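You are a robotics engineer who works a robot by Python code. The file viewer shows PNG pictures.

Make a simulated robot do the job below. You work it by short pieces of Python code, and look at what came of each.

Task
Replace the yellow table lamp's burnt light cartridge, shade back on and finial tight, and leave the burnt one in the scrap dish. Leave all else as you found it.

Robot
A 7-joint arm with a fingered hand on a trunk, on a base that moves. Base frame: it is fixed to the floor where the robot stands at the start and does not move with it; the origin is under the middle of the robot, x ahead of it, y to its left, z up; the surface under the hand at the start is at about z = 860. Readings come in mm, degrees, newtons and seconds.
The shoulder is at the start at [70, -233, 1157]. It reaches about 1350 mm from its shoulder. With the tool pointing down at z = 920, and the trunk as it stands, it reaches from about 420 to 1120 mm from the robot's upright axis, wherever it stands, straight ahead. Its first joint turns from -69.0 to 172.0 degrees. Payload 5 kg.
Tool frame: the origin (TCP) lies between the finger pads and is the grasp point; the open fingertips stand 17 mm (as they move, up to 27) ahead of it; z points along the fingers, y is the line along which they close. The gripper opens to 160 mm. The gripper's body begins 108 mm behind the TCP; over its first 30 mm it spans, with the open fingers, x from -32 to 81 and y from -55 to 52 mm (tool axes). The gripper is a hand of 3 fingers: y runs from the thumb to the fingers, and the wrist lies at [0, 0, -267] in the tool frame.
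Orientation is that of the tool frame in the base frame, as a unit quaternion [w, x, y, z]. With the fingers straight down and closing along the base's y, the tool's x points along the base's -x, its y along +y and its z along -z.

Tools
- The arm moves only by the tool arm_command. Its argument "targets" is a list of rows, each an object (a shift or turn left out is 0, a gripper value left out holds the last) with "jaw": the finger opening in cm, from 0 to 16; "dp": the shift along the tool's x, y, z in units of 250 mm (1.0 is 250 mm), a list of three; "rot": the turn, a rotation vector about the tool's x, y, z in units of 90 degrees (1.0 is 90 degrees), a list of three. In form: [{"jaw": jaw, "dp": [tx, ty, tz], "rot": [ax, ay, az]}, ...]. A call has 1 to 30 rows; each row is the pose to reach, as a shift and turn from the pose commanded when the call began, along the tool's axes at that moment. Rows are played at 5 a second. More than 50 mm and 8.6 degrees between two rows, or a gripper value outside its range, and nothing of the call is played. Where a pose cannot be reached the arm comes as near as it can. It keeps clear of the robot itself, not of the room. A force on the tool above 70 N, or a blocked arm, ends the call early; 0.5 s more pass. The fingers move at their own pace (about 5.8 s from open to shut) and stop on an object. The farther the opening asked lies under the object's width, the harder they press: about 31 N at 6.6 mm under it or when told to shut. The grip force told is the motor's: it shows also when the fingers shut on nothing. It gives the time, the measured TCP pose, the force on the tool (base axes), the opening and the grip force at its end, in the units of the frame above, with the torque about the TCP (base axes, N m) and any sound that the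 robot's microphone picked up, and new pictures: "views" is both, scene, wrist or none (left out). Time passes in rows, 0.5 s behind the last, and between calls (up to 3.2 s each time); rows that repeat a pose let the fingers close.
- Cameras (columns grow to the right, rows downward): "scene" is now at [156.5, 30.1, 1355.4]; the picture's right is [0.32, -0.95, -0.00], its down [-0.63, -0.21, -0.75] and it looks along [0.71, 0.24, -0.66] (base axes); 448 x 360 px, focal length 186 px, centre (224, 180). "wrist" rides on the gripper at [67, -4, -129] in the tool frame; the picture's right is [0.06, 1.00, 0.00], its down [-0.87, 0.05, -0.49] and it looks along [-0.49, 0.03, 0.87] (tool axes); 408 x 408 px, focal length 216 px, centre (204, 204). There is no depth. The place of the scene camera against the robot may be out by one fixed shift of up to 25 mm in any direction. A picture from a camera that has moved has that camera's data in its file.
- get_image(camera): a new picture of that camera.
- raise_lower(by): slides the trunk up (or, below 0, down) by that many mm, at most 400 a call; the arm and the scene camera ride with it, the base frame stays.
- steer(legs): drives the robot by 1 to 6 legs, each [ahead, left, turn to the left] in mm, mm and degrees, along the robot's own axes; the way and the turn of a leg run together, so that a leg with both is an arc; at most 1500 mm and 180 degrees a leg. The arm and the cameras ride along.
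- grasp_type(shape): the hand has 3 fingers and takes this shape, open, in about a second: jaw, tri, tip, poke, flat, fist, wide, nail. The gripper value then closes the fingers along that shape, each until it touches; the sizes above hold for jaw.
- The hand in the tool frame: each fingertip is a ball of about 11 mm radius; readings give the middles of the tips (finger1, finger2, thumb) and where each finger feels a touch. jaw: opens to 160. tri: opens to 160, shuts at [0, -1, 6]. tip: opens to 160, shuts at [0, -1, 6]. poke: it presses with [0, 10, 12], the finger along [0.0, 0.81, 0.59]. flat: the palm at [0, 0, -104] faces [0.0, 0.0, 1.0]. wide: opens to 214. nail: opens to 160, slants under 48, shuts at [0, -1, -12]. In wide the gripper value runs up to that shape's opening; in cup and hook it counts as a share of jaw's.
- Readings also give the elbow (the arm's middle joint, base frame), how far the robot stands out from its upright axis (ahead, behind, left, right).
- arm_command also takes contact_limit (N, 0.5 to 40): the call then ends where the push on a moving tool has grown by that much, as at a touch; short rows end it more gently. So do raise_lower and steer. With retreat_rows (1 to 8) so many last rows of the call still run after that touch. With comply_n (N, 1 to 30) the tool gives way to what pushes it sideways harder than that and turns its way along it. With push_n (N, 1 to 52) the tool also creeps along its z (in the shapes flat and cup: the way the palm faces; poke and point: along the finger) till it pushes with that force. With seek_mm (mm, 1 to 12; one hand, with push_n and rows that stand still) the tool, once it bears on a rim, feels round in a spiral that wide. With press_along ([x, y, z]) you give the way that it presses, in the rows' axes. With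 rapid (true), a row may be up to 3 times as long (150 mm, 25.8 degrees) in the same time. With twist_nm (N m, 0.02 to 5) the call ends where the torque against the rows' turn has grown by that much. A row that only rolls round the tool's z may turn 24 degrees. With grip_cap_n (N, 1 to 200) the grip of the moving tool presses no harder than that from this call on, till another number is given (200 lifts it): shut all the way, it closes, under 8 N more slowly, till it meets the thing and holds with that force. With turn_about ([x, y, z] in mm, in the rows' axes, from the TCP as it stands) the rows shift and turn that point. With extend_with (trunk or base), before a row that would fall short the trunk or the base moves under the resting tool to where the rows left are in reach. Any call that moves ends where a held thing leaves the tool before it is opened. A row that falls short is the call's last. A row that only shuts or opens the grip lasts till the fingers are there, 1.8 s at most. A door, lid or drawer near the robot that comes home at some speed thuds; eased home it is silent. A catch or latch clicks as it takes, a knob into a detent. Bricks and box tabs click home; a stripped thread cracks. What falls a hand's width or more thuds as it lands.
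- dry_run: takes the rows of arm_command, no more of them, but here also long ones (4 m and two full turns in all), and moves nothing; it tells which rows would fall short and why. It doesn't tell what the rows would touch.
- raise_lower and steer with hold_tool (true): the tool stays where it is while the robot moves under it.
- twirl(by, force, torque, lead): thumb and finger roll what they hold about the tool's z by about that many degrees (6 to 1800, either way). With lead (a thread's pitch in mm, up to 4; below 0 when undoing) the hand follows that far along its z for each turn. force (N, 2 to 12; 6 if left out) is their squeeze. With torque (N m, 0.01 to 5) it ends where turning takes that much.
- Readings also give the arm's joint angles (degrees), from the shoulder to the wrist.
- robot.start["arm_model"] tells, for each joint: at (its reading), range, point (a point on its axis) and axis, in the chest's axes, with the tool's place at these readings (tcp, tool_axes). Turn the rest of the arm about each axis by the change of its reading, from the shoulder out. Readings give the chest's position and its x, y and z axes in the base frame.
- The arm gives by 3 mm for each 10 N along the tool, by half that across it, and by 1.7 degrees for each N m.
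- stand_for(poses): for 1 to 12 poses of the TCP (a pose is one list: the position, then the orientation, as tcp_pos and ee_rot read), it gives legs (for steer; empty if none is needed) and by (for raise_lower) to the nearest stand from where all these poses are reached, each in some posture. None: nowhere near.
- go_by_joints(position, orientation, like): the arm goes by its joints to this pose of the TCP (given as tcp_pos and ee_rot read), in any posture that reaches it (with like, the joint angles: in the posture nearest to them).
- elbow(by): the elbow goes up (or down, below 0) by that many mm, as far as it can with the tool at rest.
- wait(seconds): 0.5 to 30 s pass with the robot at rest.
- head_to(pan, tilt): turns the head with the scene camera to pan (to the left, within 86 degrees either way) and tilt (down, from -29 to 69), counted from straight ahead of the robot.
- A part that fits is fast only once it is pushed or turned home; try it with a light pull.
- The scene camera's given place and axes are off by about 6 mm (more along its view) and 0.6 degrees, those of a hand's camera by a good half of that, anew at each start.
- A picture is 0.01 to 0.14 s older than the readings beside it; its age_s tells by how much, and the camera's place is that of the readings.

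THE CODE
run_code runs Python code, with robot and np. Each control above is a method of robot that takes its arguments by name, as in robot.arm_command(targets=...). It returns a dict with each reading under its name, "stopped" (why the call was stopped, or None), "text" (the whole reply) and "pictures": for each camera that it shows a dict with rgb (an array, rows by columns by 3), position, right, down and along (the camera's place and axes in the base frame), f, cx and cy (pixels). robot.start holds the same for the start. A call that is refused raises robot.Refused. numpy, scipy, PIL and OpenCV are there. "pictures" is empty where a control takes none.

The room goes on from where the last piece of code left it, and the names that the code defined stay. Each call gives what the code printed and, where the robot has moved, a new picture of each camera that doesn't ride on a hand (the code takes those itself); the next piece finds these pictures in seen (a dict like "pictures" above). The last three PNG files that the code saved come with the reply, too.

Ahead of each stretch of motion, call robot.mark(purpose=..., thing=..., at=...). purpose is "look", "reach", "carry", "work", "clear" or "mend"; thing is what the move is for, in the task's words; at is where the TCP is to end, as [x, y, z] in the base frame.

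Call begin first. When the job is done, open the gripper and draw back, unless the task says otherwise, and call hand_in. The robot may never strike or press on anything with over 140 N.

Request:
begin()

```text
The code runs in /workdir/runs/start0.
clock: 0.0
tcp_pos: [668.6, -190.8, 1279.6]
ee_rot: [-0.001, 0.0, 1.0, 0.001]
wrist_force: [-0.4, 1.0, -0.3]
wrist_torque: [-0.01, 0.01, 0.01]
finger_gap: 160.1
grasp_force: 0.1
shape: jaw
fingertips: [[14.9, 89.3, 6.6], [-14.1, 89.4, 7.6], [0.3, -91.6, 4.8]]
joint angles: [153.4, 27.4, -126.1, 99.7, -83.7, 52.4, 56.8]
elbow: [318.4, -463.1, 1603.0]
trunk travel left (down, up): [-547.0, 393.0]
robot x, y, heading: [-0.6, 1.5, -0.0]
stands out: [733.0, 280.0, 280.0, 567.0]
chest position: [4.1, -3.5, 1156.6]
chest axes: [[1.0, 0.0, -0.0035], [0.0, 1.0, 0.0033], [0.0035, -0.0033, 1.0]]
head pan, tilt: [18.8, 41.1]
at 0 s; pictures: scene
```

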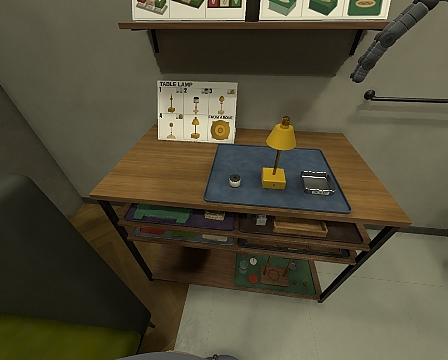

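```python
from PIL import Image
import json
print({k:(v if k not in('pictures',) else None) for k,v in robot.start.items()})
def save(p,name,scale=3,crop=None):
    im=Image.fromarray(np.asarray(p['rgb']).astype(np.uint8))
    if crop: im=im.crop(crop)
    im=im.resize((int(im.width*scale),int(im.height*scale)),Image.LANCZOS); im.save(name)
r=robot.get_image(camera='scene'); S0=r['pictures']['scene']
print({k:v for k,v in S0.items() if k!='rgb'})
save(S0,'a.png',10,(150,70,250,150))
save(S0,'b.png',8,(210,105,350,215))
r=robot.get_image(camera='wrist'); W0=r['pictures']['wrist']
print({k:v for k,v in W0.items() if k!='rgb'})
save(W0,'c.png',2.5)
```

```text
{'stopped': None, 'text': 'clock: 0.0\ntcp_pos: [668.6, -190.8, 1279.6]\nee_rot: [-0.001, 0.0, 1.0, 0.001]\nwrist_force: [-0.4, 1.0, -0.3]\nwrist_torque: [-0.01, 0.01, 0.01]\nfinger_gap: 160.1\ngrasp_force: 0.1\nshape: jaw\nfingertips: [[14.9, 89.3, 6.6], [-14.1, 89.4, 7.6], [0.3, -91.6, 4.8]]\njoint angles: [153.4, 27.4, -126.1, 99.7, -83.7, 52.4, 56.8]\nelbow: [318.4, -463.1, 1603.0]\ntrunk travel left (down, up): [-547.0, 393.0]\nrobot x, y, heading: [-0.6, 1.5, -0.0]\nstands out: [733.0, 280.0, 280.0, 567.0]\nchest position: [4.1, -3.5, 1156.6]\nchest axes: [[1.0, 0.0, -0.0035], [0.0, 1.0, 0.0033], [0.0035, -0.0033, 1.0]]\nhead pan, tilt: [18.8, 41.1]', 'clock': 0.0, 'tcp_pos': [668.6, -190.8, 1279.6], 'ee_rot': [-0.001, 0.0, 1.0, 0.001], 'wrist_force': [-0.4, 1.0, -0.3], 'wrist_torque': [-0.01, 0.01, 0.01], 'finger_gap': 160.1, 'grasp_force': 0.1, 'shape': 'jaw', 'fingertips': [[14.9, 89.3, 6.6], [-14.1, 89.4, 7.6], [0.3, -91.6, 4.8]], 'joint angles': [153.4, 27.4, -126.1, 99.7, -83.7, 52.4, 56.8], 'elbow': [318.4, -463.1, 1603.0], 'trunk travel left (down, up)': [-547.0, 393.0], 'robot x, y, heading': [-0.6, 1.5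, -0.0], 'stands out': [733.0, 280.0, 280.0, 567.0], 'chest position': [4.1, -3.5, 1156.6], 'chest axes': [[1.0, 0.0, -0.0035], [0.0, 1.0, 0.0033], [0.0035, -0.0033, 1.0]], 'head pan, tilt': [18.8, 41.1], 'pictures': None, 'arm_model': {'at': [153.42, 27.37, -126.15, 99.72, -83.71, 52.39, 56.85], 'range': [[-66.0, 170.0], [-23.0, 147.0], [-147.0, 147.0], [2.0, 144.0], [-84.0, 84.0], [-115.0, 115.0], [-172.0, 172.0]], 'point': [[65.9, -141.4, 1.2], [65.9, -229.3, 1.5], [132.4, -306.4, 135.8], [313.7, -459.0, 451.7], [594.4, -138.8, 453.2], [657.2, -179.9, 396.3], [657.6, -180.2, 341.3]], 'axis': [[0.0, -1.0, 0.0033], [0.8958, -0.0015, -0.4444], [0.3946, -0.4571, 0.7971], [-0.6029, 0.5258, 0.6], [0.506, -0.3294, 0.7971], [0.547, 0.8371, -0.0013], [0.0062, -0.0056, -1.0]], 'slides': [False, False, False, False, False, False, False], 'tcp': [658.9, -181.4, 129.6], 'tool_axes': [[-1.0, 0.0002, -0.0062], [0.0002, 1.0, -0.0056], [0.0062, -0.0056, -1.0]]}}
{'position': array([ 156.5,   30.1, 1355.4]), 'right': array([ 0.3219, -0.9467, -0.0043]), 'down': array([-0.6252, -0.2092, -0.7519]), 'along': array([ 0.711 ,  0.2448, -0.6592]), 'f': 186.4, 'cx': 224.0, 'cy': 180.0, 'age_s': 0.044}
{'position': array([ 602.4, -194.2, 1408.3]), 'right': array([-6.100e-02,  9.982e-01, -7.000e-04]), 'down': array([0.8695, 0.0536, 0.4911]), 'along': array([ 0.4902,  0.0293, -0.8711]), 'f': 216.5, 'cx': 204.0, 'cy': 204.0, 'age_s': 0.033}
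at 0 s; pictures: a.png, b.png, c.png
```

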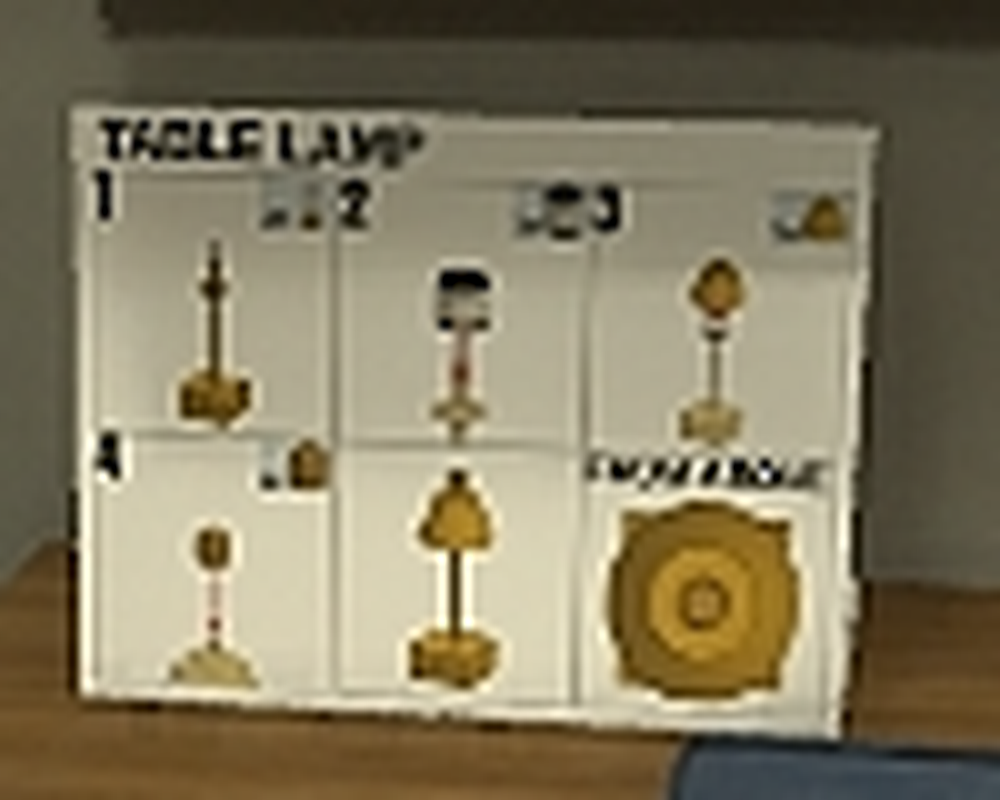

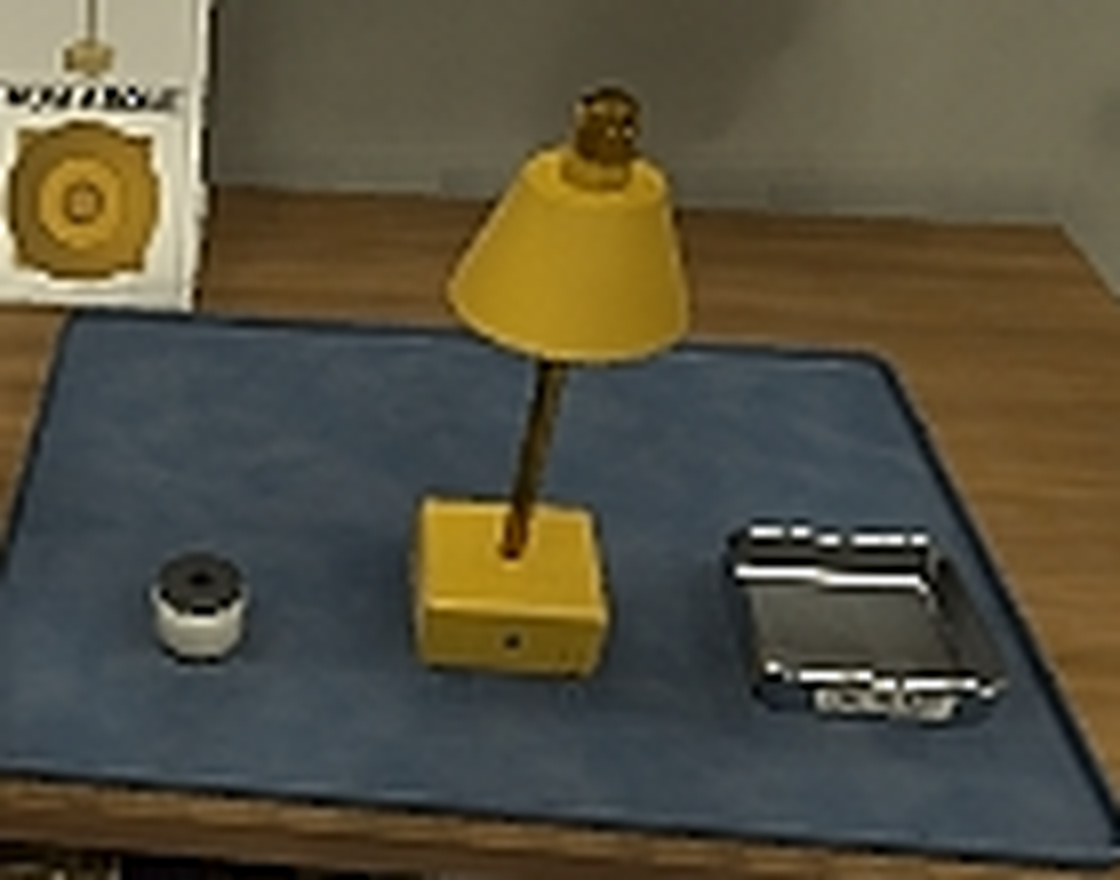

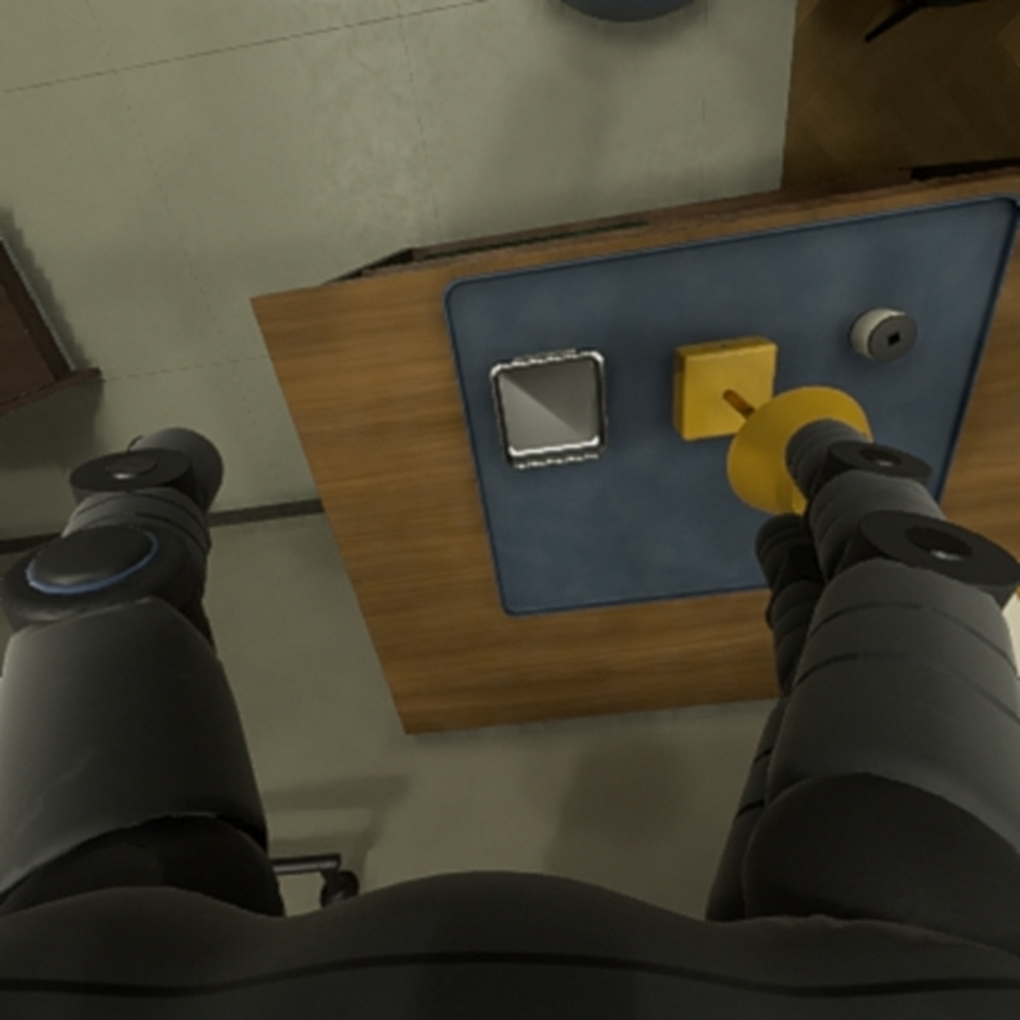

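```python
def grab(cam,n=6):
    ps=[robot.get_image(camera=cam)['pictures'][cam] for _ in range(n)]
    p=dict(ps[-1]); p['rgb']=np.mean([np.asarray(q['rgb'],float) for q in ps],0); return p
def ray(p,u,v):
    d=np.array(p['along'])+np.array(p['right'])*(u-p['cx'])/p['f']+np.array(p['down'])*(v-p['cy'])/p['f']
    return np.array(p['position'],float),d/np.linalg.norm(d)
def onz(p,u,v,z):
    o,d=ray(p,u,v); return o+d*(z-o[2])/d[2]
def proj(p,X):
    d=np.array(X,float)-np.array(p['position']); a=d@np.array(p['along'])
    return np.array([p['cx']+p['f']*(d@np.array(p['right']))/a,p['cy']+p['f']*(d@np.array(p['down']))/a]).T
def tri(*obs):
    A=np.zeros((3,3));b=np.zeros(3)
    for p,u,v in obs:
        o,d=ray(p,u,v); M=np.eye(3)-np.outer(d,d); A+=M;b+=M@o
    X=np.linalg.solve(A,b)
    return X,[np.round(proj(p,X)-[u,v],2) for p,u,v in obs]
S0=grab('scene');W0=grab('wrist')
save(W0,'a.png',6,(180,110,380,220))
save(S0,'b.png',14,(250,108,310,195))
save(W0,'c.png',20,(330,115,376,155))
print('cart top',tri((S0,210+200/8,105+580/8),(W0,893/2.5,338/2.5)))
print('stem foot',tri((S0,210+512/8,105+552/8),(W0,730/2.5,396/2.5)))
print('mat corner',tri((S0,210+885/8,105+355/8),(W0,505/2.5,614/2.5)))
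print('table corner',tri((S0,210+1060/8,105+228/8),(W0,406/2.5,733/2.5)))
print('table corner',tri((S0,411,224),(W0,251/2.5,298/2.5)))
```

```text
cart top (array([688.52671969, 168.7299513 , 888.11537305]), [array([-0.12, -0.16]), array([-0.28, -0.14])])
stem foot (array([751.1913777 ,  28.96041256, 893.16914737]), [array([-0.15, -0.15]), array([-0.27, -0.16])])
mat corner (array([1077.43057806, -170.535879  ,  849.06866969]), [array([0.31, 0.25]), array([0.51, 0.36])])
table corner (array([1359.92236653, -315.12873508,  821.2622789 ]), [array([0.4 , 0.28]), array([0.6 , 0.41])])
table corner (array([ 700.47882727, -439.97979856,  838.59802362]), [array([2.44, 0.69]), array([2.46, 1.1 ])])
at 0 s; pictures: a.png, b.png, c.png
```

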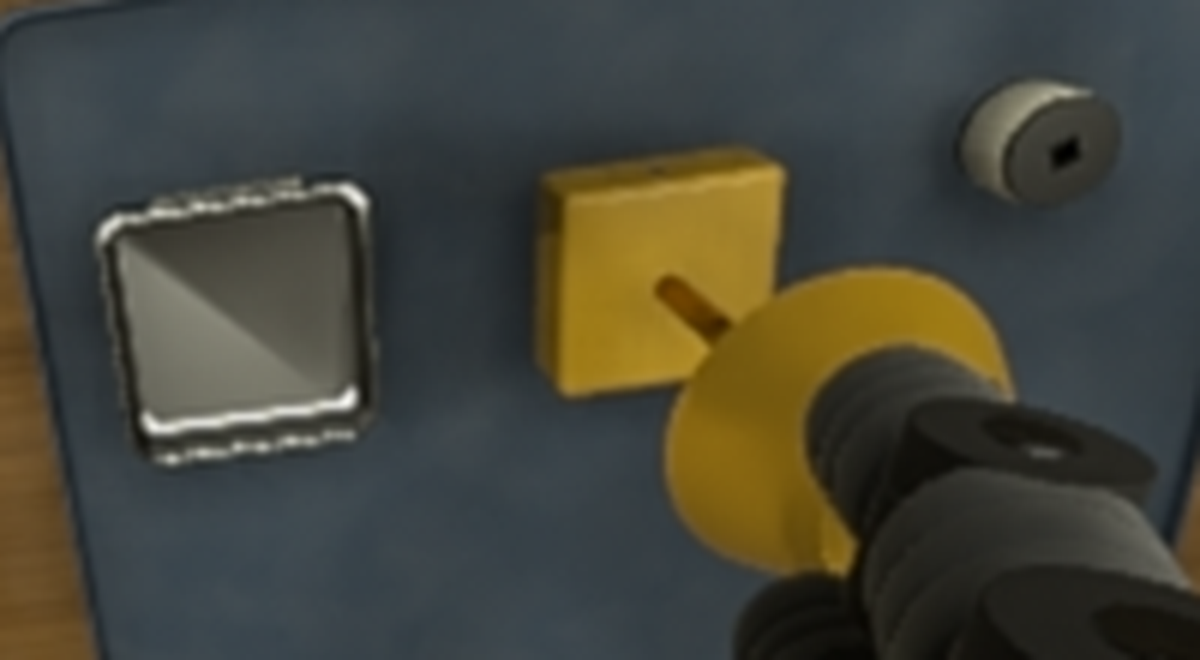

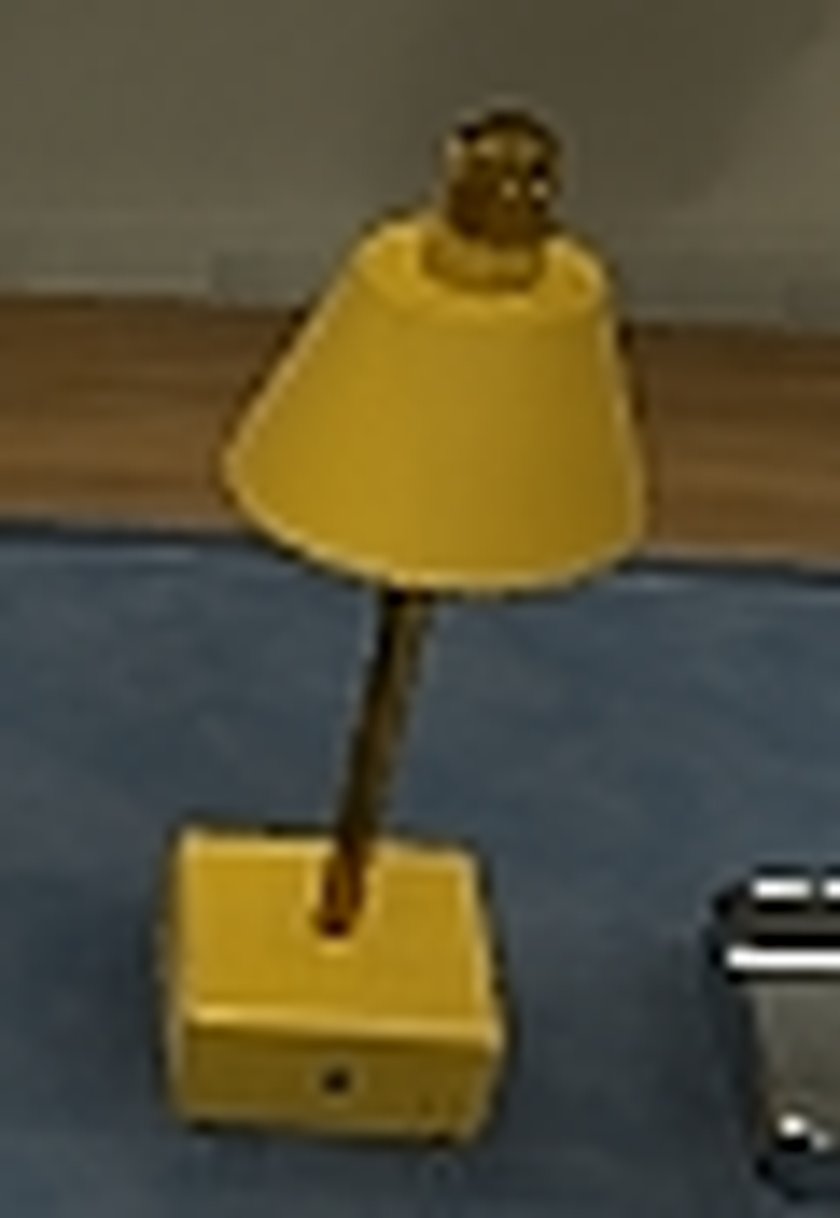

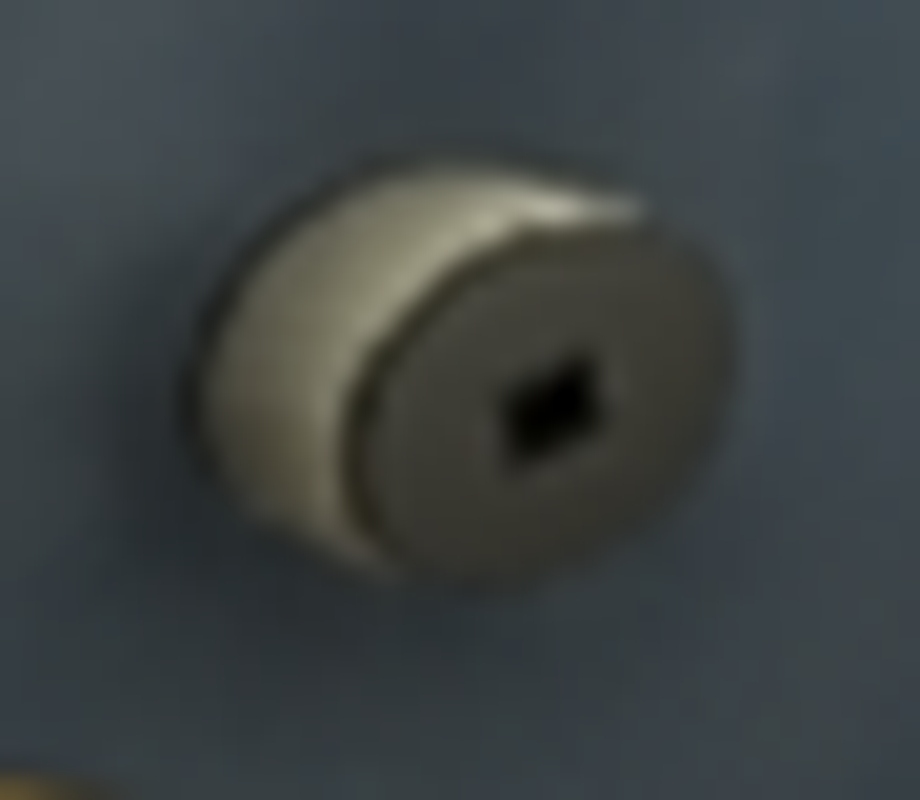

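```python
np.set_printoptions(precision=2,suppress=True)
def w6(x,y): return (180+x/6,110+y/6)
def s14(x,y): return (250+x/14,108+y/14)
cs={'fl':((183,1018),(783,163)),'fr':((500,1030),(566,193)),'br':((472,855),(563,397)),'bl':((183,830),None)}
for k,(a,b) in cs.items():
    if b: print(k,tri((S0,*s14(*a)),(W0,*w6(*b))))
for z in (850,860):
  print('z',z)
  print('dish', [onz(W0,*w6(*c),z+20) for c in [(98,218),(370,180),(375,430),(135,465)]])
  print('mat', [onz(W0,c[0]/2.5,c[1]/2.5,z) for c in [(445,283),(505,616),(1015,195)]])
  print('base bottom', [onz(W0,*w6(*c),z) for c in [(538,175),(535,355),(752,145)]])
for z in range(890,1160,10):
    q=proj(S0,[751,29,z]); print(z,(q-[250,108])*14, (proj(W0,[751,29,z])-[180,110])*6)
```

```text
fl (array([699.74,  61.41, 890.77]), [array([0.12, 0.13]), array([0.28, 0.16])])
fr (array([716.17, -20.29, 894.43]), [array([0.43, 0.39]), array([0.78, 0.47])])
br (array([801.12,  -3.97, 889.09]), [array([-0.21, -0.21]), array([-0.38, -0.24])])
z 850
dish [array([ 742.5 , -205.12,  870.  ]), array([720.27, -95.1 , 870.  ]), array([829.93, -76.67, 870.  ]), array([ 853.83, -183.36,  870.  ])]
mat [array([ 671.27, -252.81,  850.  ]), array([1078.66, -172.17,  850.  ]), array([567.31, 254.08, 850.  ])]
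base bottom [array([718.25, -20.95, 850.  ]), array([797.41,  -5.54, 850.  ]), array([700.63,  65.6 , 850.  ])]
z 860
dish [array([ 739.9 , -204.92,  880.  ]), array([718.08, -96.94, 880.  ]), array([825.7 , -78.85, 880.  ]), array([ 849.16, -183.56,  880.  ])]
mat [array([ 670.04, -251.76,  860.  ]), array([1070.13, -172.57,  860.  ]), array([567.94, 246.05, 860.  ])]
base bottom [array([716.17, -24.06, 860.  ]), array([793.92,  -8.92, 860.  ]), array([698.87,  60.94, 860.  ])]
890 [331.73 931.  ] [667.87 286.6 ]
900 [337.93 903.14] [676.6  294.19]
910 [344.23 874.77] [685.61 302.04]
920 [350.65 845.88] [694.94 310.16]
930 [357.2  816.44] [704.6  318.56]
940 [363.86 786.44] [714.6  327.27]
950 [370.66 755.88] [724.97 336.29]
960 [377.58 724.72] [735.72 345.64]
970 [384.64 692.95] [746.88 355.35]
980 [391.84 660.56] [758.46 365.43]
990 [399.19 627.52] [770.5  375.91]
1000 [406.68 593.83] [783.03 386.81]
1010 [414.32 559.44] [796.06 398.15]
1020 [422.12 524.36] [809.64 409.96]
1030 [430.08 488.55] [823.8  422.28]
1040 [438.2  451.98] [838.57 435.14]
1050 [446.5  414.65] [854.   448.57]
1060 [454.98 376.52] [870.14 462.61]
1070 [463.64 337.56] [887.02 477.3 ]
1080 [472.48 297.76] [904.71 492.69]
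1090 [481.53 257.07] [923.27 508.84]
1100 [490.77 215.48] [942.75 525.79]
1110 [500.22 172.95] [963.24 543.61]
1120 [509.89 129.45] [984.8  562.38]
1130 [519.79  84.94] [1007.53  582.16]
1140 [529.91  39.4 ] [1031.53  603.04]
1150 [540.27  -7.22] [1056.9   625.11]
at 0 s; pictures: none, as the robot has not moved
```

```python
from scipy.spatial.transform import Rotation as Rot, Slerp
ST={'r':robot.start}
def Rq(q): return Rot.from_quat([q[1],q[2],q[3],q[0]])
def cur(): r=ST['r']; return np.array(r['tcp_pos'],float),Rq(r['ee_rot'])
def Rdown(yaw=0): return Rot.from_euler('z',yaw,degrees=True)*Rot.from_matrix(np.diag([-1.,1,-1]))
def show(r,full=False):
    ST['r']=r
    if full: print(r['text']); return
    skip=('elbow','trunk travel','robot x','stands out','chest','head pan')
    print(' | '.join(l for l in r['text'].split('\n') if not l.startswith(skip)))
def mkrows(wps,R1=None,jaw=None,step=40,ease=True,rad=25,jaws=None):
    p0,R0=cur()
    if R1 is None: R1=R0
    P=[p0]+[np.array(w,float) for w in wps]
    pts=[P[0]]
    for i in range(1,len(P)-1):
        a,b,c=P[i-1],P[i],P[i+1]
        la,lc=np.linalg.norm(a-b),np.linalg.norm(c-b); rr=min(rad,la*.5,lc*.5)
        A=b+(a-b)/la*rr; C=b+(c-b)/lc*rr
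        for t in np.linspace(0,1,12): pts.append((1-t)**2*A+2*t*(1-t)*b+t*t*C)
    pts.append(P[-1]); pts=np.array(pts)
    s=np.r_[0,np.cumsum(np.linalg.norm(np.diff(pts,axis=0),axis=1))]; L=s[-1]
    rv=(R0.inv()*R1).as_rotvec(degrees=True)
    k=1.5 if ease else 1
    n=int(max(1,np.ceil(k*L/step),np.ceil(k*np.linalg.norm(rv)/8)))
    rows=[]
    for i in range(1,n+1):
        t=i/n; u=t*t*(3-2*t) if ease else t
        p=np.array([np.interp(u*L,s,pts[:,j]) for j in range(3)])
        row={'dp':(R0.inv().apply(p-p0)/250).tolist(),'rot':(rv*u/90).tolist()}
        if jaw is not None and (jaws is None or u>=jaws): row['jaw']=jaw/10
        rows.append(row)
    return rows
def move(wps,R1=None,jaw=None,step=40,ease=True,rad=25,jaws=None,hold=0,**kw):
    rows=mkrows(wps,R1,jaw,step,ease,rad,jaws); rows+= [dict(rows[-1]) for _ in range(hold)]
    assert len(rows)<=30,len(rows)
    r=robot.arm_command(targets=rows,**kw); show(r); return r
for w in ([[751,29,1180],[751,29,1100]],[[751,29,1180],[688,169,1100],[688,169,870]],[[785,-140,1100],[785,-140,880]]):
    print(robot.dry_run(targets=mkrows(w,Rdown(0),step=70))['text'])
```

```text
every row is in reach
fingertips at the last pose, as now bent (base frame): [[734.0, 121.0, 1094.0], [764.0, 121.0, 1094.0], [749.0, -61.0, 1096.0]]
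every row is in reach
fingertips at the last pose, as now bent (base frame): [[672.0, 260.0, 864.0], [702.0, 260.0, 864.0], [687.0, 78.0, 866.0]]
every row is in reach
fingertips at the last pose, as now bent (base frame): [[769.0, -49.0, 874.0], [799.0, -49.0, 874.0], [784.0, -231.0, 877.0]]
at 0 s; pictures: scene
```

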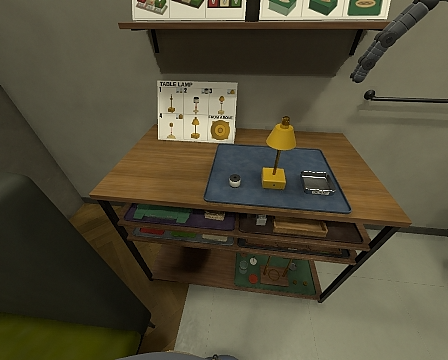

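```python
robot.mark(purpose='reach',thing='finial',at=[751,29,1110])
show(robot.grasp_type(shape='tip'))
r=move([[745,15,1240],[751,29,1175]],Rdown(0),jaw=70,rad=60,step=36)
W1=grab('wrist');S1=grab('scene')
save(W1,'a.png',2.5); save(S1,'b.png',6,(200,40,360,210))
```

```text
clock: 0.9 | tcp_pos: [668.3, -190.5, 1279.3] | ee_rot: [-0.002, 0.0, 1.0, 0.001] | wrist_force: [0.1, 0.4, 0.6] | wrist_torque: [0.0, 0.04, -0.04] | finger_gap: 160.1 | grasp_force: 0.1 | shape: tip | fingertips: [[14.9, 89.3, 6.6], [-14.1, 89.4, 7.6], [0.3, -91.6, 4.8]] | joint angles: [153.4, 27.4, -126.1, 99.8, -83.7, 52.4, 56.9]
clock: 4.3 | tcp_pos: [751.2, 31.3, 1173.8] | ee_rot: [-0.001, 0.001, 1.0, 0.0] | wrist_force: [-0.2, -0.3, -0.7] | wrist_torque: [-0.04, 0.0, 0.01] | finger_gap: 69.7 | grasp_force: 0.0 | shape: tip | fingertips: [[15.7, 45.3, 5.7], [-15.0, 45.0, 5.6], [-0.1, -47.7, 5.3]] | joint angles: [141.1, 9.5, -122.8, 90.4, -68.3, 49.7, 75.7] | joints allow a turn about the tool's z of: [100.0, -260.0]
at 4 s; pictures: scene, a.png, b.png
```

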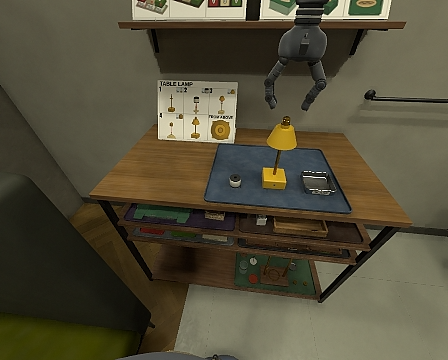

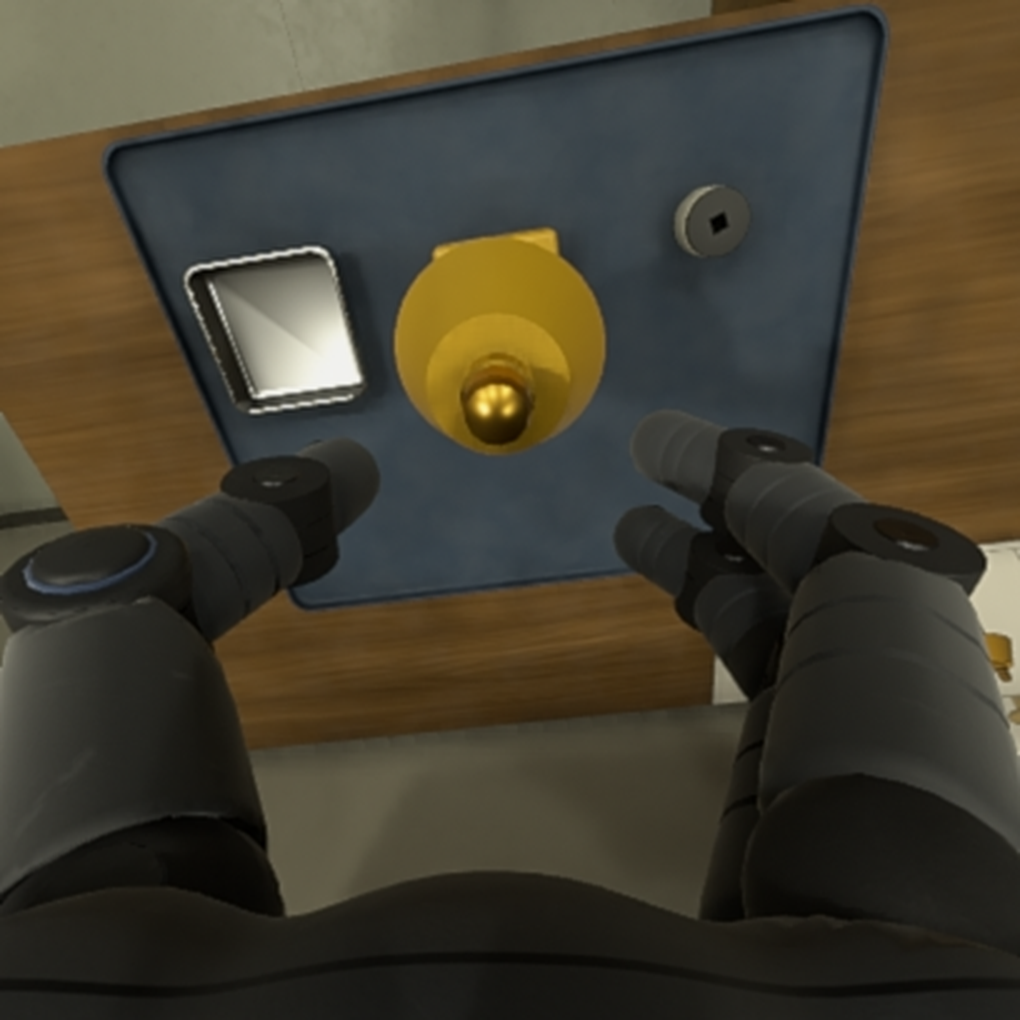

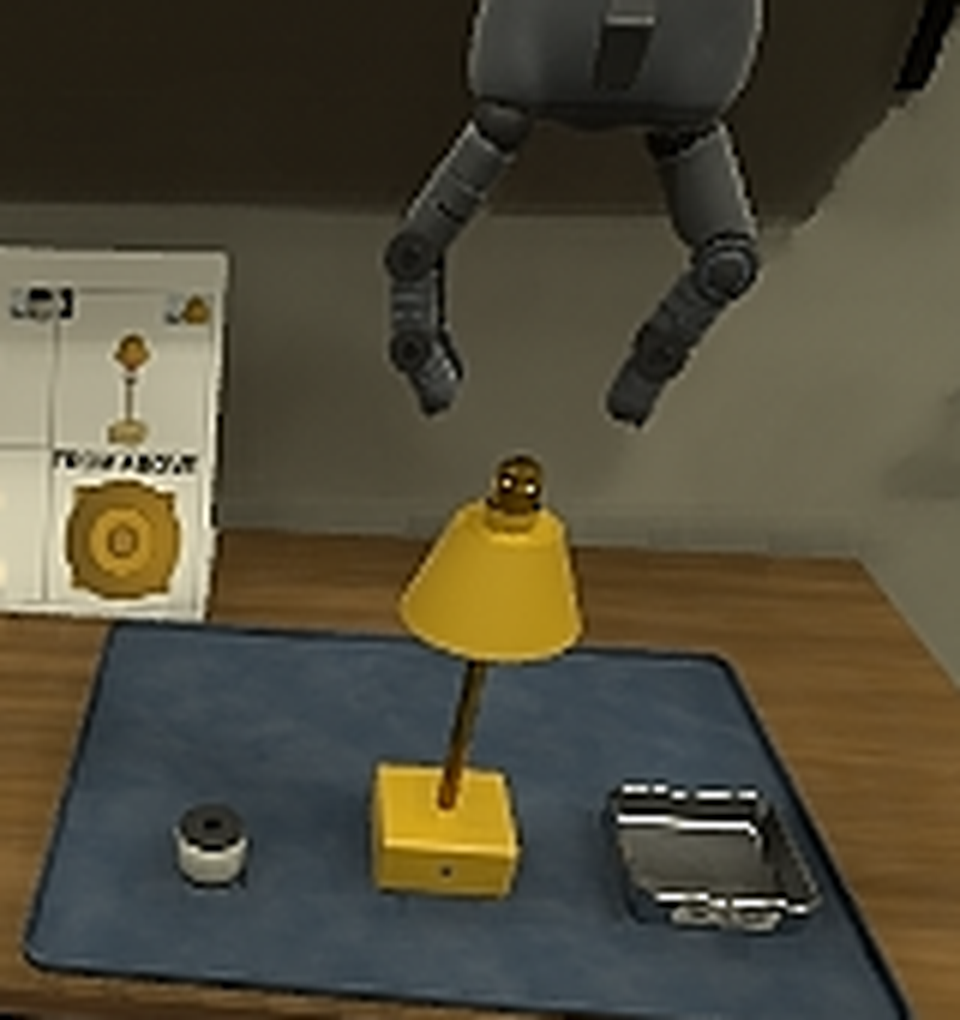

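```python
save(W1,'a.png',10,(150,85,250,190)); save(W1,'b.png',20,(262,66,307,110)); save(S1,'c.png',16,(258,85,320,155))
print(W1['position'],W1['along'])
print('cart',tri((W1,718/2.5,222/2.5),(W0,330+552/20,115+408/20)))
print('mat',tri((W1,298/2.5,609/2.5),(W0,505/2.5,614/2.5)))
print('mat',tri((W1,105/2.5,149/2.5),(W0,447/2.5,285/2.5)))
print('base fl',tri((W1,555/2.5,229/2.5),(W0,*w6(783,163))))
p,R=cur()
for t in ST['r']['fingertips']:
    X=p+R.apply(t); print(X,(proj(S1,X)-[258,85])*16,proj(W1,X)*2.5)
```

```text
[ 685.2   26.8 1306.4] [ 0.49  0.03 -0.87]
cart (array([687.45, 166.32, 894.83]), [array([-0.26,  0.41]), array([ 0.28, -0.26])])
mat (array([1067.12, -172.75,  861.8 ]), [array([ 0.04, -0.52]), array([-0.02,  0.45])])
mat (array([ 670.11, -248.89,  867.95]), [array([-0.03,  0.39]), array([ 0.05, -0.27])])
base fl (array([697.93,  57.56, 897.24]), [array([-0.06,  0.17]), array([ 0.08, -0.11])])
[ 735.58   76.63 1168.13] [246.23 257.71] [682.35 430.66]
[ 766.28   76.27 1168.17] [269.78 205.18] [658.76 527.38]
[ 751.19  -16.4  1168.5 ] [784.62 282.89] [341.24 464.31]
at 4 s; pictures: a.png, b.png, c.png
```

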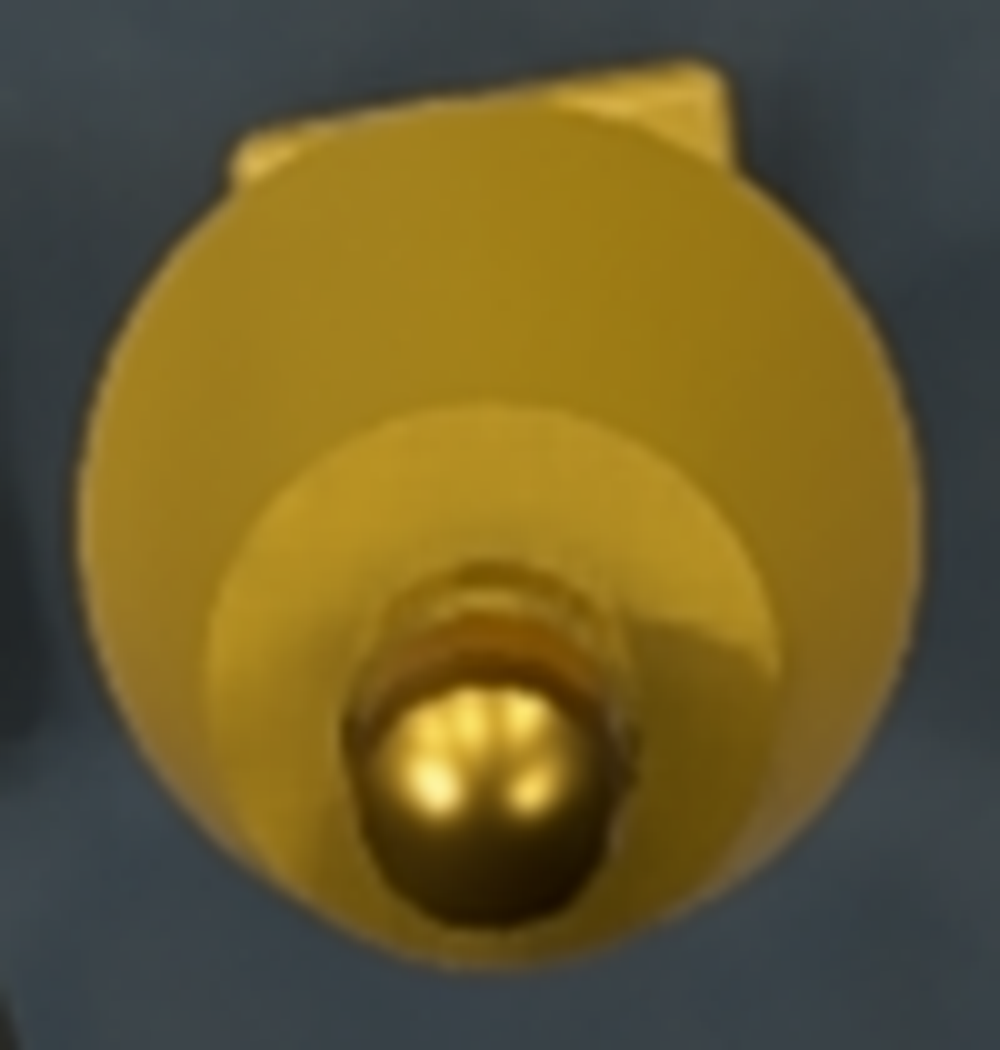

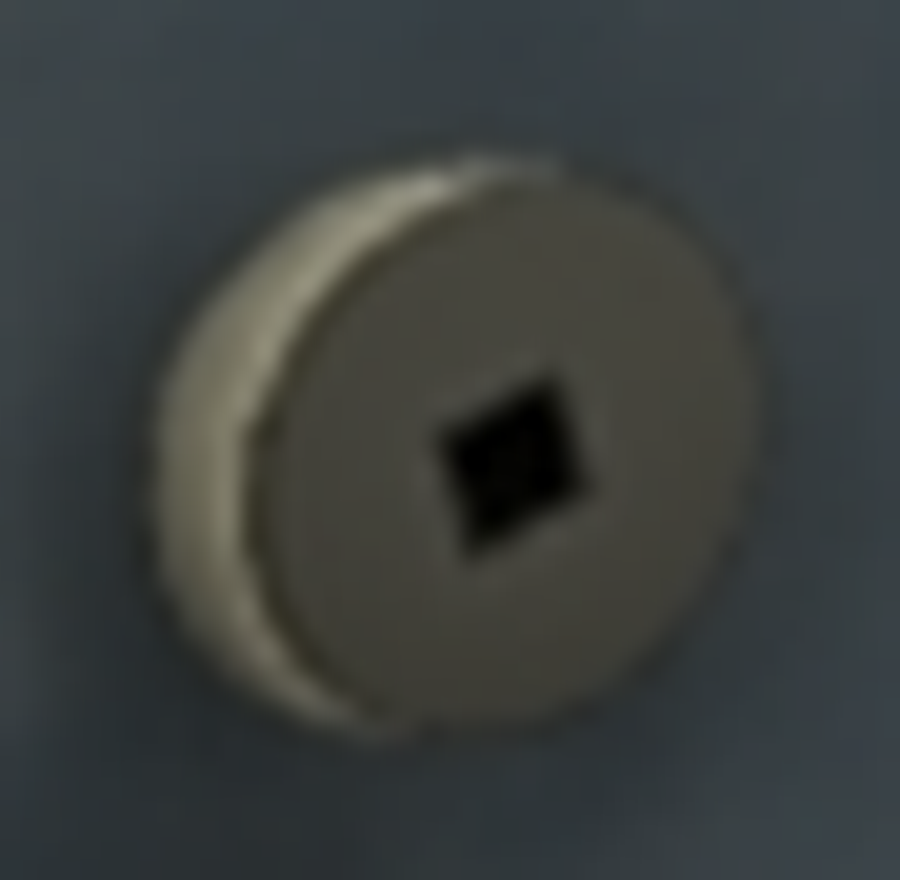

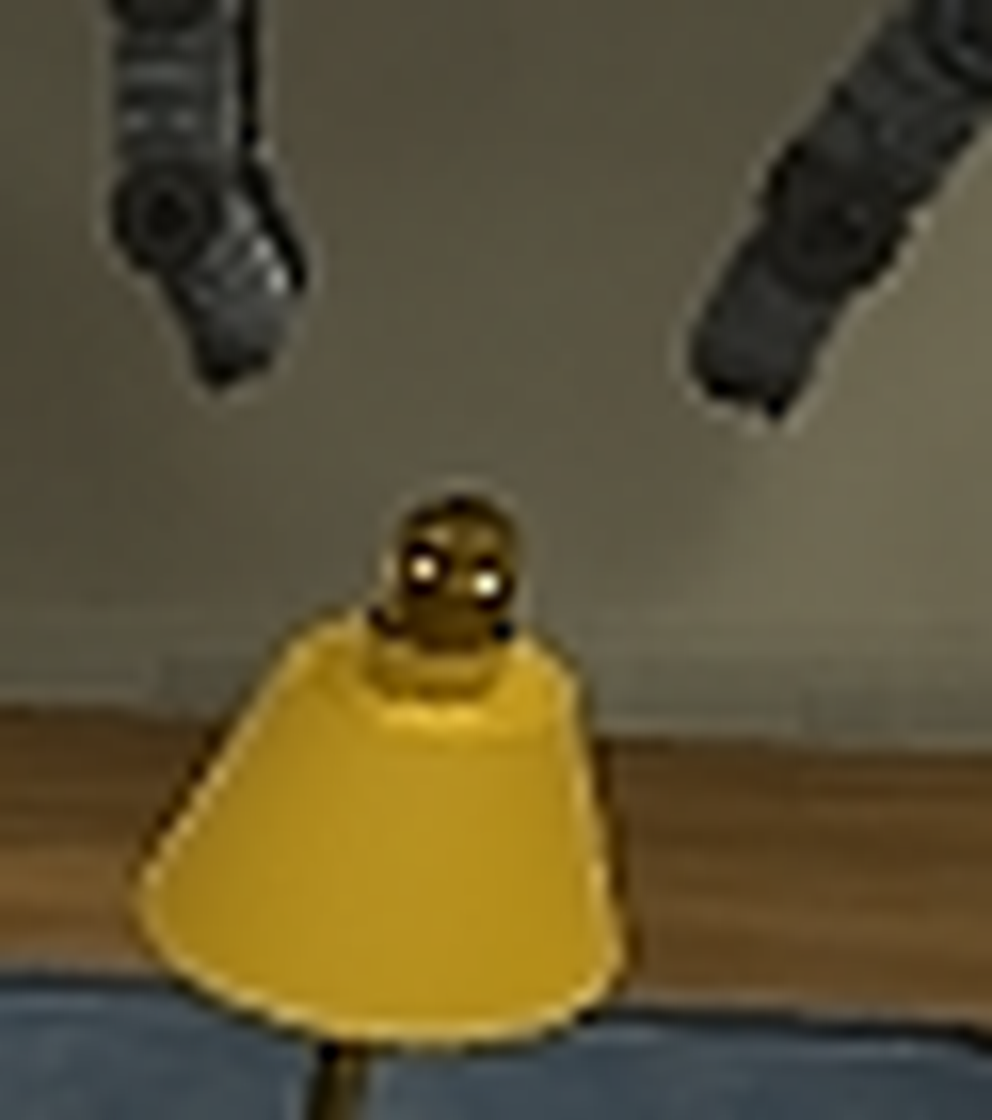

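```python
from scipy.optimize import least_squares
from scipy.ndimage import map_coordinates, gaussian_filter1d
from PIL import ImageDraw
def circ(c,r,a0=0,a1=360,n=72):
    a=np.radians(np.linspace(a0,a1,n)); return np.array(c)+r*np.c_[np.cos(a),np.sin(a),0*a]
def overlay(p,name,crop,scale,curves=(),pts=()):
    im=Image.fromarray(np.asarray(p['rgb']).astype(np.uint8)).crop(crop); im=im.resize((int(im.width*scale),int(im.height*scale)),Image.BICUBIC)
    d=ImageDraw.Draw(im)
    for c in curves:
        q=(proj(p,c)-crop[:2])*scale; d.line([tuple(x) for x in q],fill=(255,0,0),width=1)
    for x in pts:
        x=(np.array(x)-crop[:2])*scale; d.ellipse([x[0]-2,x[1]-2,x[0]+2,x[1]+2],fill=(0,255,255))
    im.save(name)
def edges(p,c,r,a0=0,a1=360,n=60,w=3,ch=None,sign=0):
    img=np.asarray(p['rgb'],float)
    g=img.mean(2) if ch is None else img@np.array(ch,float)
    q=proj(p,circ(c,r,a0,a1,n)); q2=proj(p,circ(c,r,a0+.5,a1+.5,n)); qc=proj(p,c); out=[]
    for a,b in zip(q,q2):
        t=(b-a)/np.linalg.norm(b-a); nn=np.array([t[1],-t[0]]); 
        if nn@(a-qc)<0: nn=-nn
        s=np.arange(-w-1,w+1.01,.1); P=a+s[:,None]*nn
        v=map_coordinates(g,[P[:,1]-.5,P[:,0]-.5],order=1); dv=gaussian_filter1d(v,5,order=1)
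        sc=np.abs(dv) if sign==0 else dv*sign
        sc[np.abs(s)>w]=-1e9; out.append(P[np.argmax(sc)])
    return np.array(out)
def cres(p,pts,c,r):
    X=np.array([onz(p,u,v,c[2]) for u,v in pts]); return np.linalg.norm(X[:,:2]-c[:2],axis=1)-r
e1=np.array([(77,520),(130,300),(300,150),(500,103),(720,165),(880,340),(923,530),(880,720),(130,740)])/10+[150,85]
e0=np.array([w6(*x) for x in [(665,455),(700,365),(780,295),(870,267),(960,295),(1010,370),(700,535),(770,572)]])
f=least_squares(lambda x:np.r_[cres(W1,e1,x[:3],x[3]),cres(W0,e0,x[:3],x[3])],[750,28,1040,50]);print(f.x,np.std(f.fun))
x=f.x
e1=edges(W1,x[:3],x[3],65,295,ch=(1,0,-1),sign=-1); e0=edges(W0,x[:3],x[3],135,335,ch=(1,0,-1),sign=-1)
f=least_squares(lambda x:np.r_[cres(W1,e1,x[:3],x[3]),cres(W0,e0,x[:3],x[3])],x,loss='soft_l1',f_scale=.3);print(f.x,np.std(f.fun)); SB=f.x
et=np.array([(205,690),(245,530),(370,425),(495,402),(640,440),(745,545),(783,680),(740,840),(250,840)])/10+[150,85]
f=least_squares(lambda x:cres(W1,et,np.array([SB[0],x[0],x[1]]),x[2]),[27,1095,29]);print('top',f.x,np.std(f.fun)); STp=f.x
overlay(W1,'a.png',(150,85,250,190),10,[circ(SB[:3],SB[3]),circ([SB[0],*STp[:2]],STp[2])],e1)
# scene shift
obs=[([735.58,76.63,1168.13],(258+232/16,85+322/16)),([751.19,-16.4,1168.5],(258+755/16,85+352/16)),([687.45,166.32,894.83],(235,177.5)),([697.93,57.56,897.24],s14(183,1018)),([1067.12,-172.75,861.8],(210+885/8,105+355/8))]
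def shifted(p,s): q=dict(p); q['position']=np.array(p['position'])+s; return q
f=least_squares(lambda s:np.concatenate([proj(shifted(S1,s),X)-uv for X,uv in obs]),[0,0,0]);print(f.x,f.fun); SH=f.x
print(S0['position'],S1['position'],S1['along'])
overlay(shifted(S1,SH),'b.png',(258,85,320,155),16,[circ(SB[:3],SB[3]),circ([SB[0],*STp[:2]],STp[2])])
```

```text
[ 748.28   25.62 1043.28   50.47] 0.5178883046326772
[ 748.2    25.72 1042.52   50.45] 1.6998737686977703
top [  26.04 1098.37   28.39] 0.12474877901491134
[-10.59  -3.05  14.96] [-0.51 -0.16 -0.69 -0.43  0.58 -0.08  0.74  0.43  0.29  0.55]
[ 156.5   30.1 1355.4] [ 157.6   32.  1355.1] [ 0.71  0.24 -0.66]
at 4 s; pictures: a.png, b.png
```

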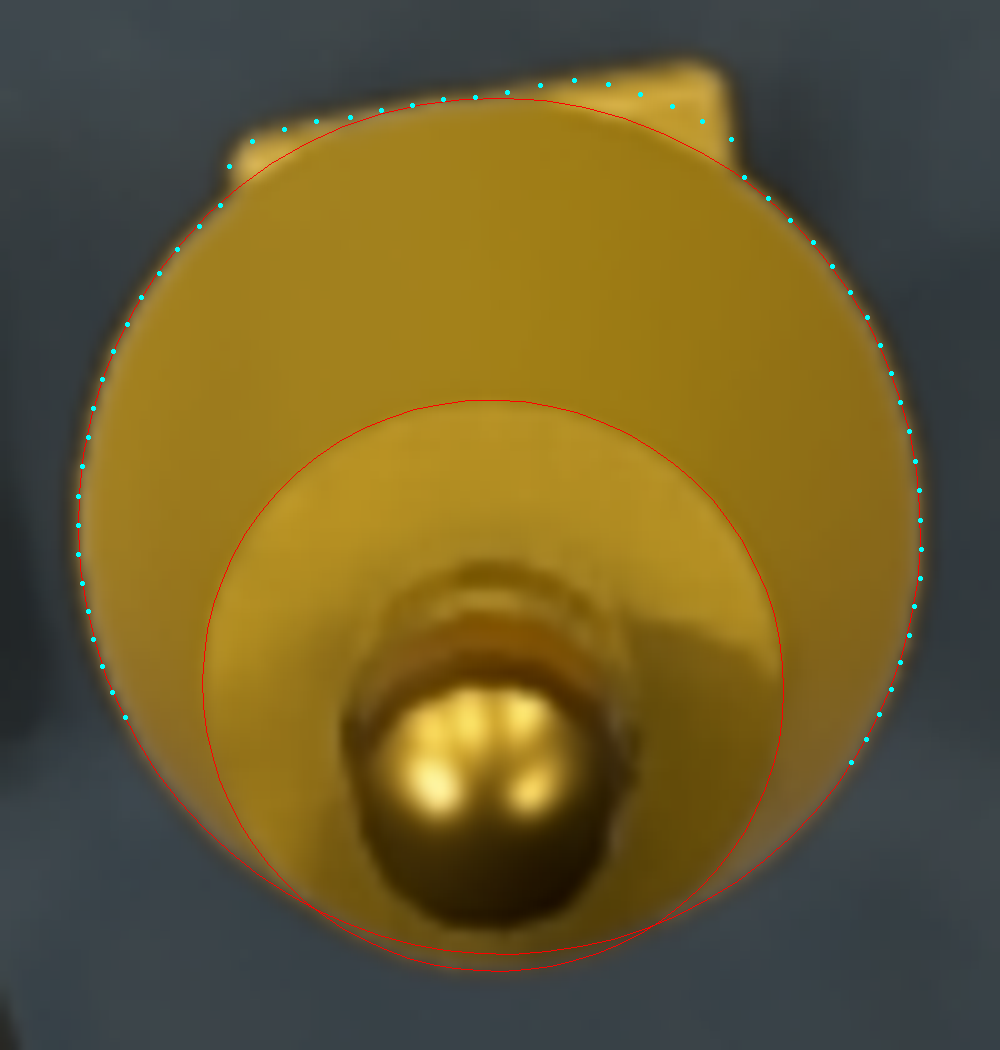

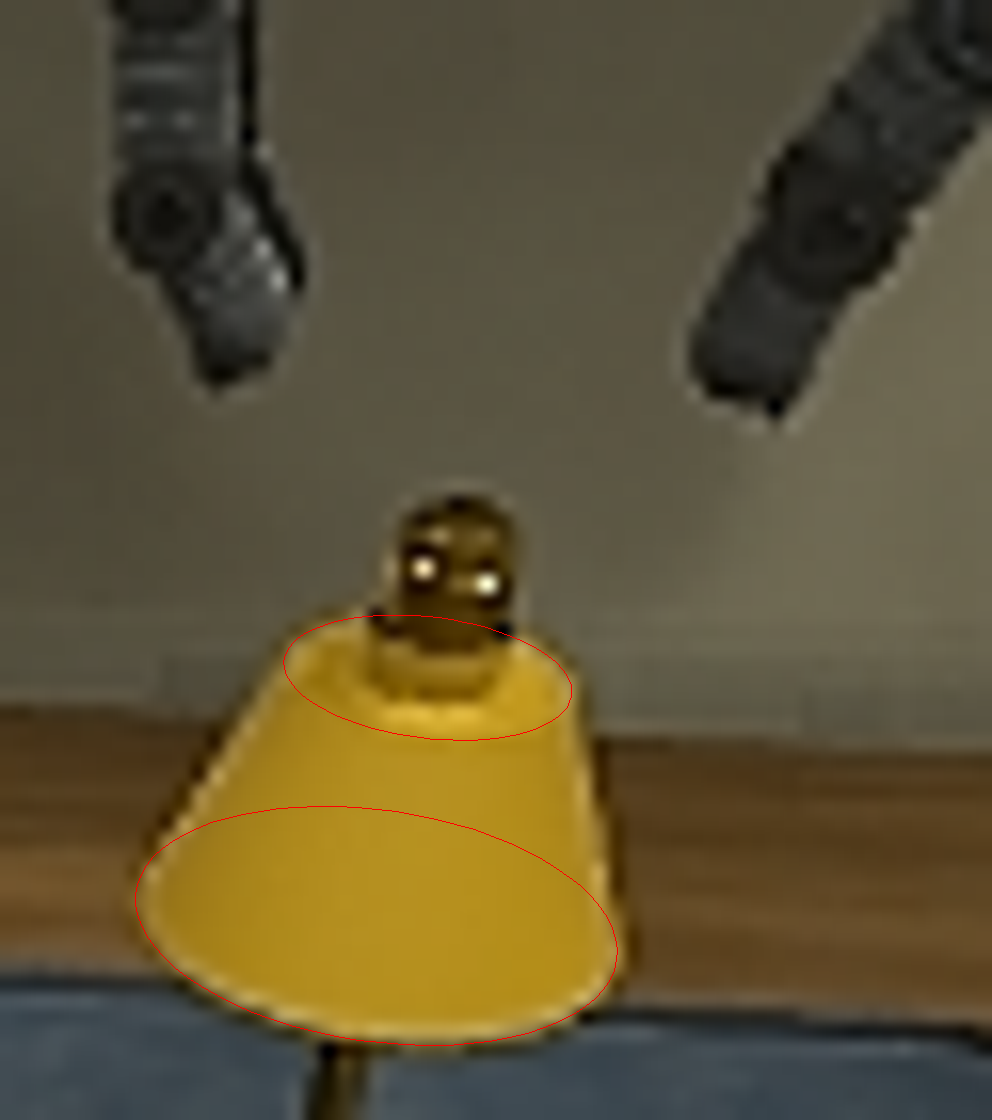

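```python
LX,LY=748.2,25.9
def w10(l): return np.array(l)/10+[150,85]
for nm,e in {'collar bottom':[(375,630),(420,580),(490,562),(570,582),(610,625)],'finial bottom':[(360,690),(400,638),(490,608),(580,638),(620,690)],'finial cyl top':[(340,750),(400,675),(490,650),(590,685),(637,770),(360,830),(620,830)]}.items():
    f=least_squares(lambda x:cres(W1,w10(e),np.array([LX,LY,x[0]]),x[1]),[1100,12]);print(nm,f.x,np.std(f.fun))
for z in range(1100,1145,5): print(z,(proj(W1,[LX,LY,z])-[150,85])*10,(proj(shifted(S1,SH),[LX,LY,z])-[258,85])*16)
def ball(p,c,r):
    d=np.array(c)-p['position']; d/=np.linalg.norm(d); a=np.cross(d,[0,1,0.1]);a/=np.linalg.norm(a);b=np.cross(d,a);t=np.linspace(0,2*np.pi,40)[:,None]
    return c+r*(np.cos(t)*a+np.sin(t)*b)
def tips():
    p,R=cur(); return [p+R.apply(t) for t in ST['r']['fingertips']]
overlay(W1,'a.png',(100,145,310,255),6,[ball(W1,t,11) for t in tips()])
save(S1,'b.png',40,(276,112,296,134))
```

```text
collar bottom [1095.71   13.34] 0.1769723617164974
finial bottom [1112.22   13.06] 0.12752583968000045
finial cyl top [1122.91   12.61] 0.46927912214169915
1100 [491.74 709.4 ] [429.04 667.98]
1105 [490.7  725.05] [434.3  644.67]
1110 [489.61 741.38] [439.62 621.12]
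1115 [488.47 758.43] [445.  597.3]
1120 [487.28 776.25] [450.44 573.21]
1125 [486.04 794.89] [455.94 548.85]
1130 [484.73 814.41] [461.5  524.22]
1135 [483.37 834.87] [467.12 499.31]
1140 [481.93 856.35] [472.81 474.12]
at 4 s; pictures: a.png, b.png
```

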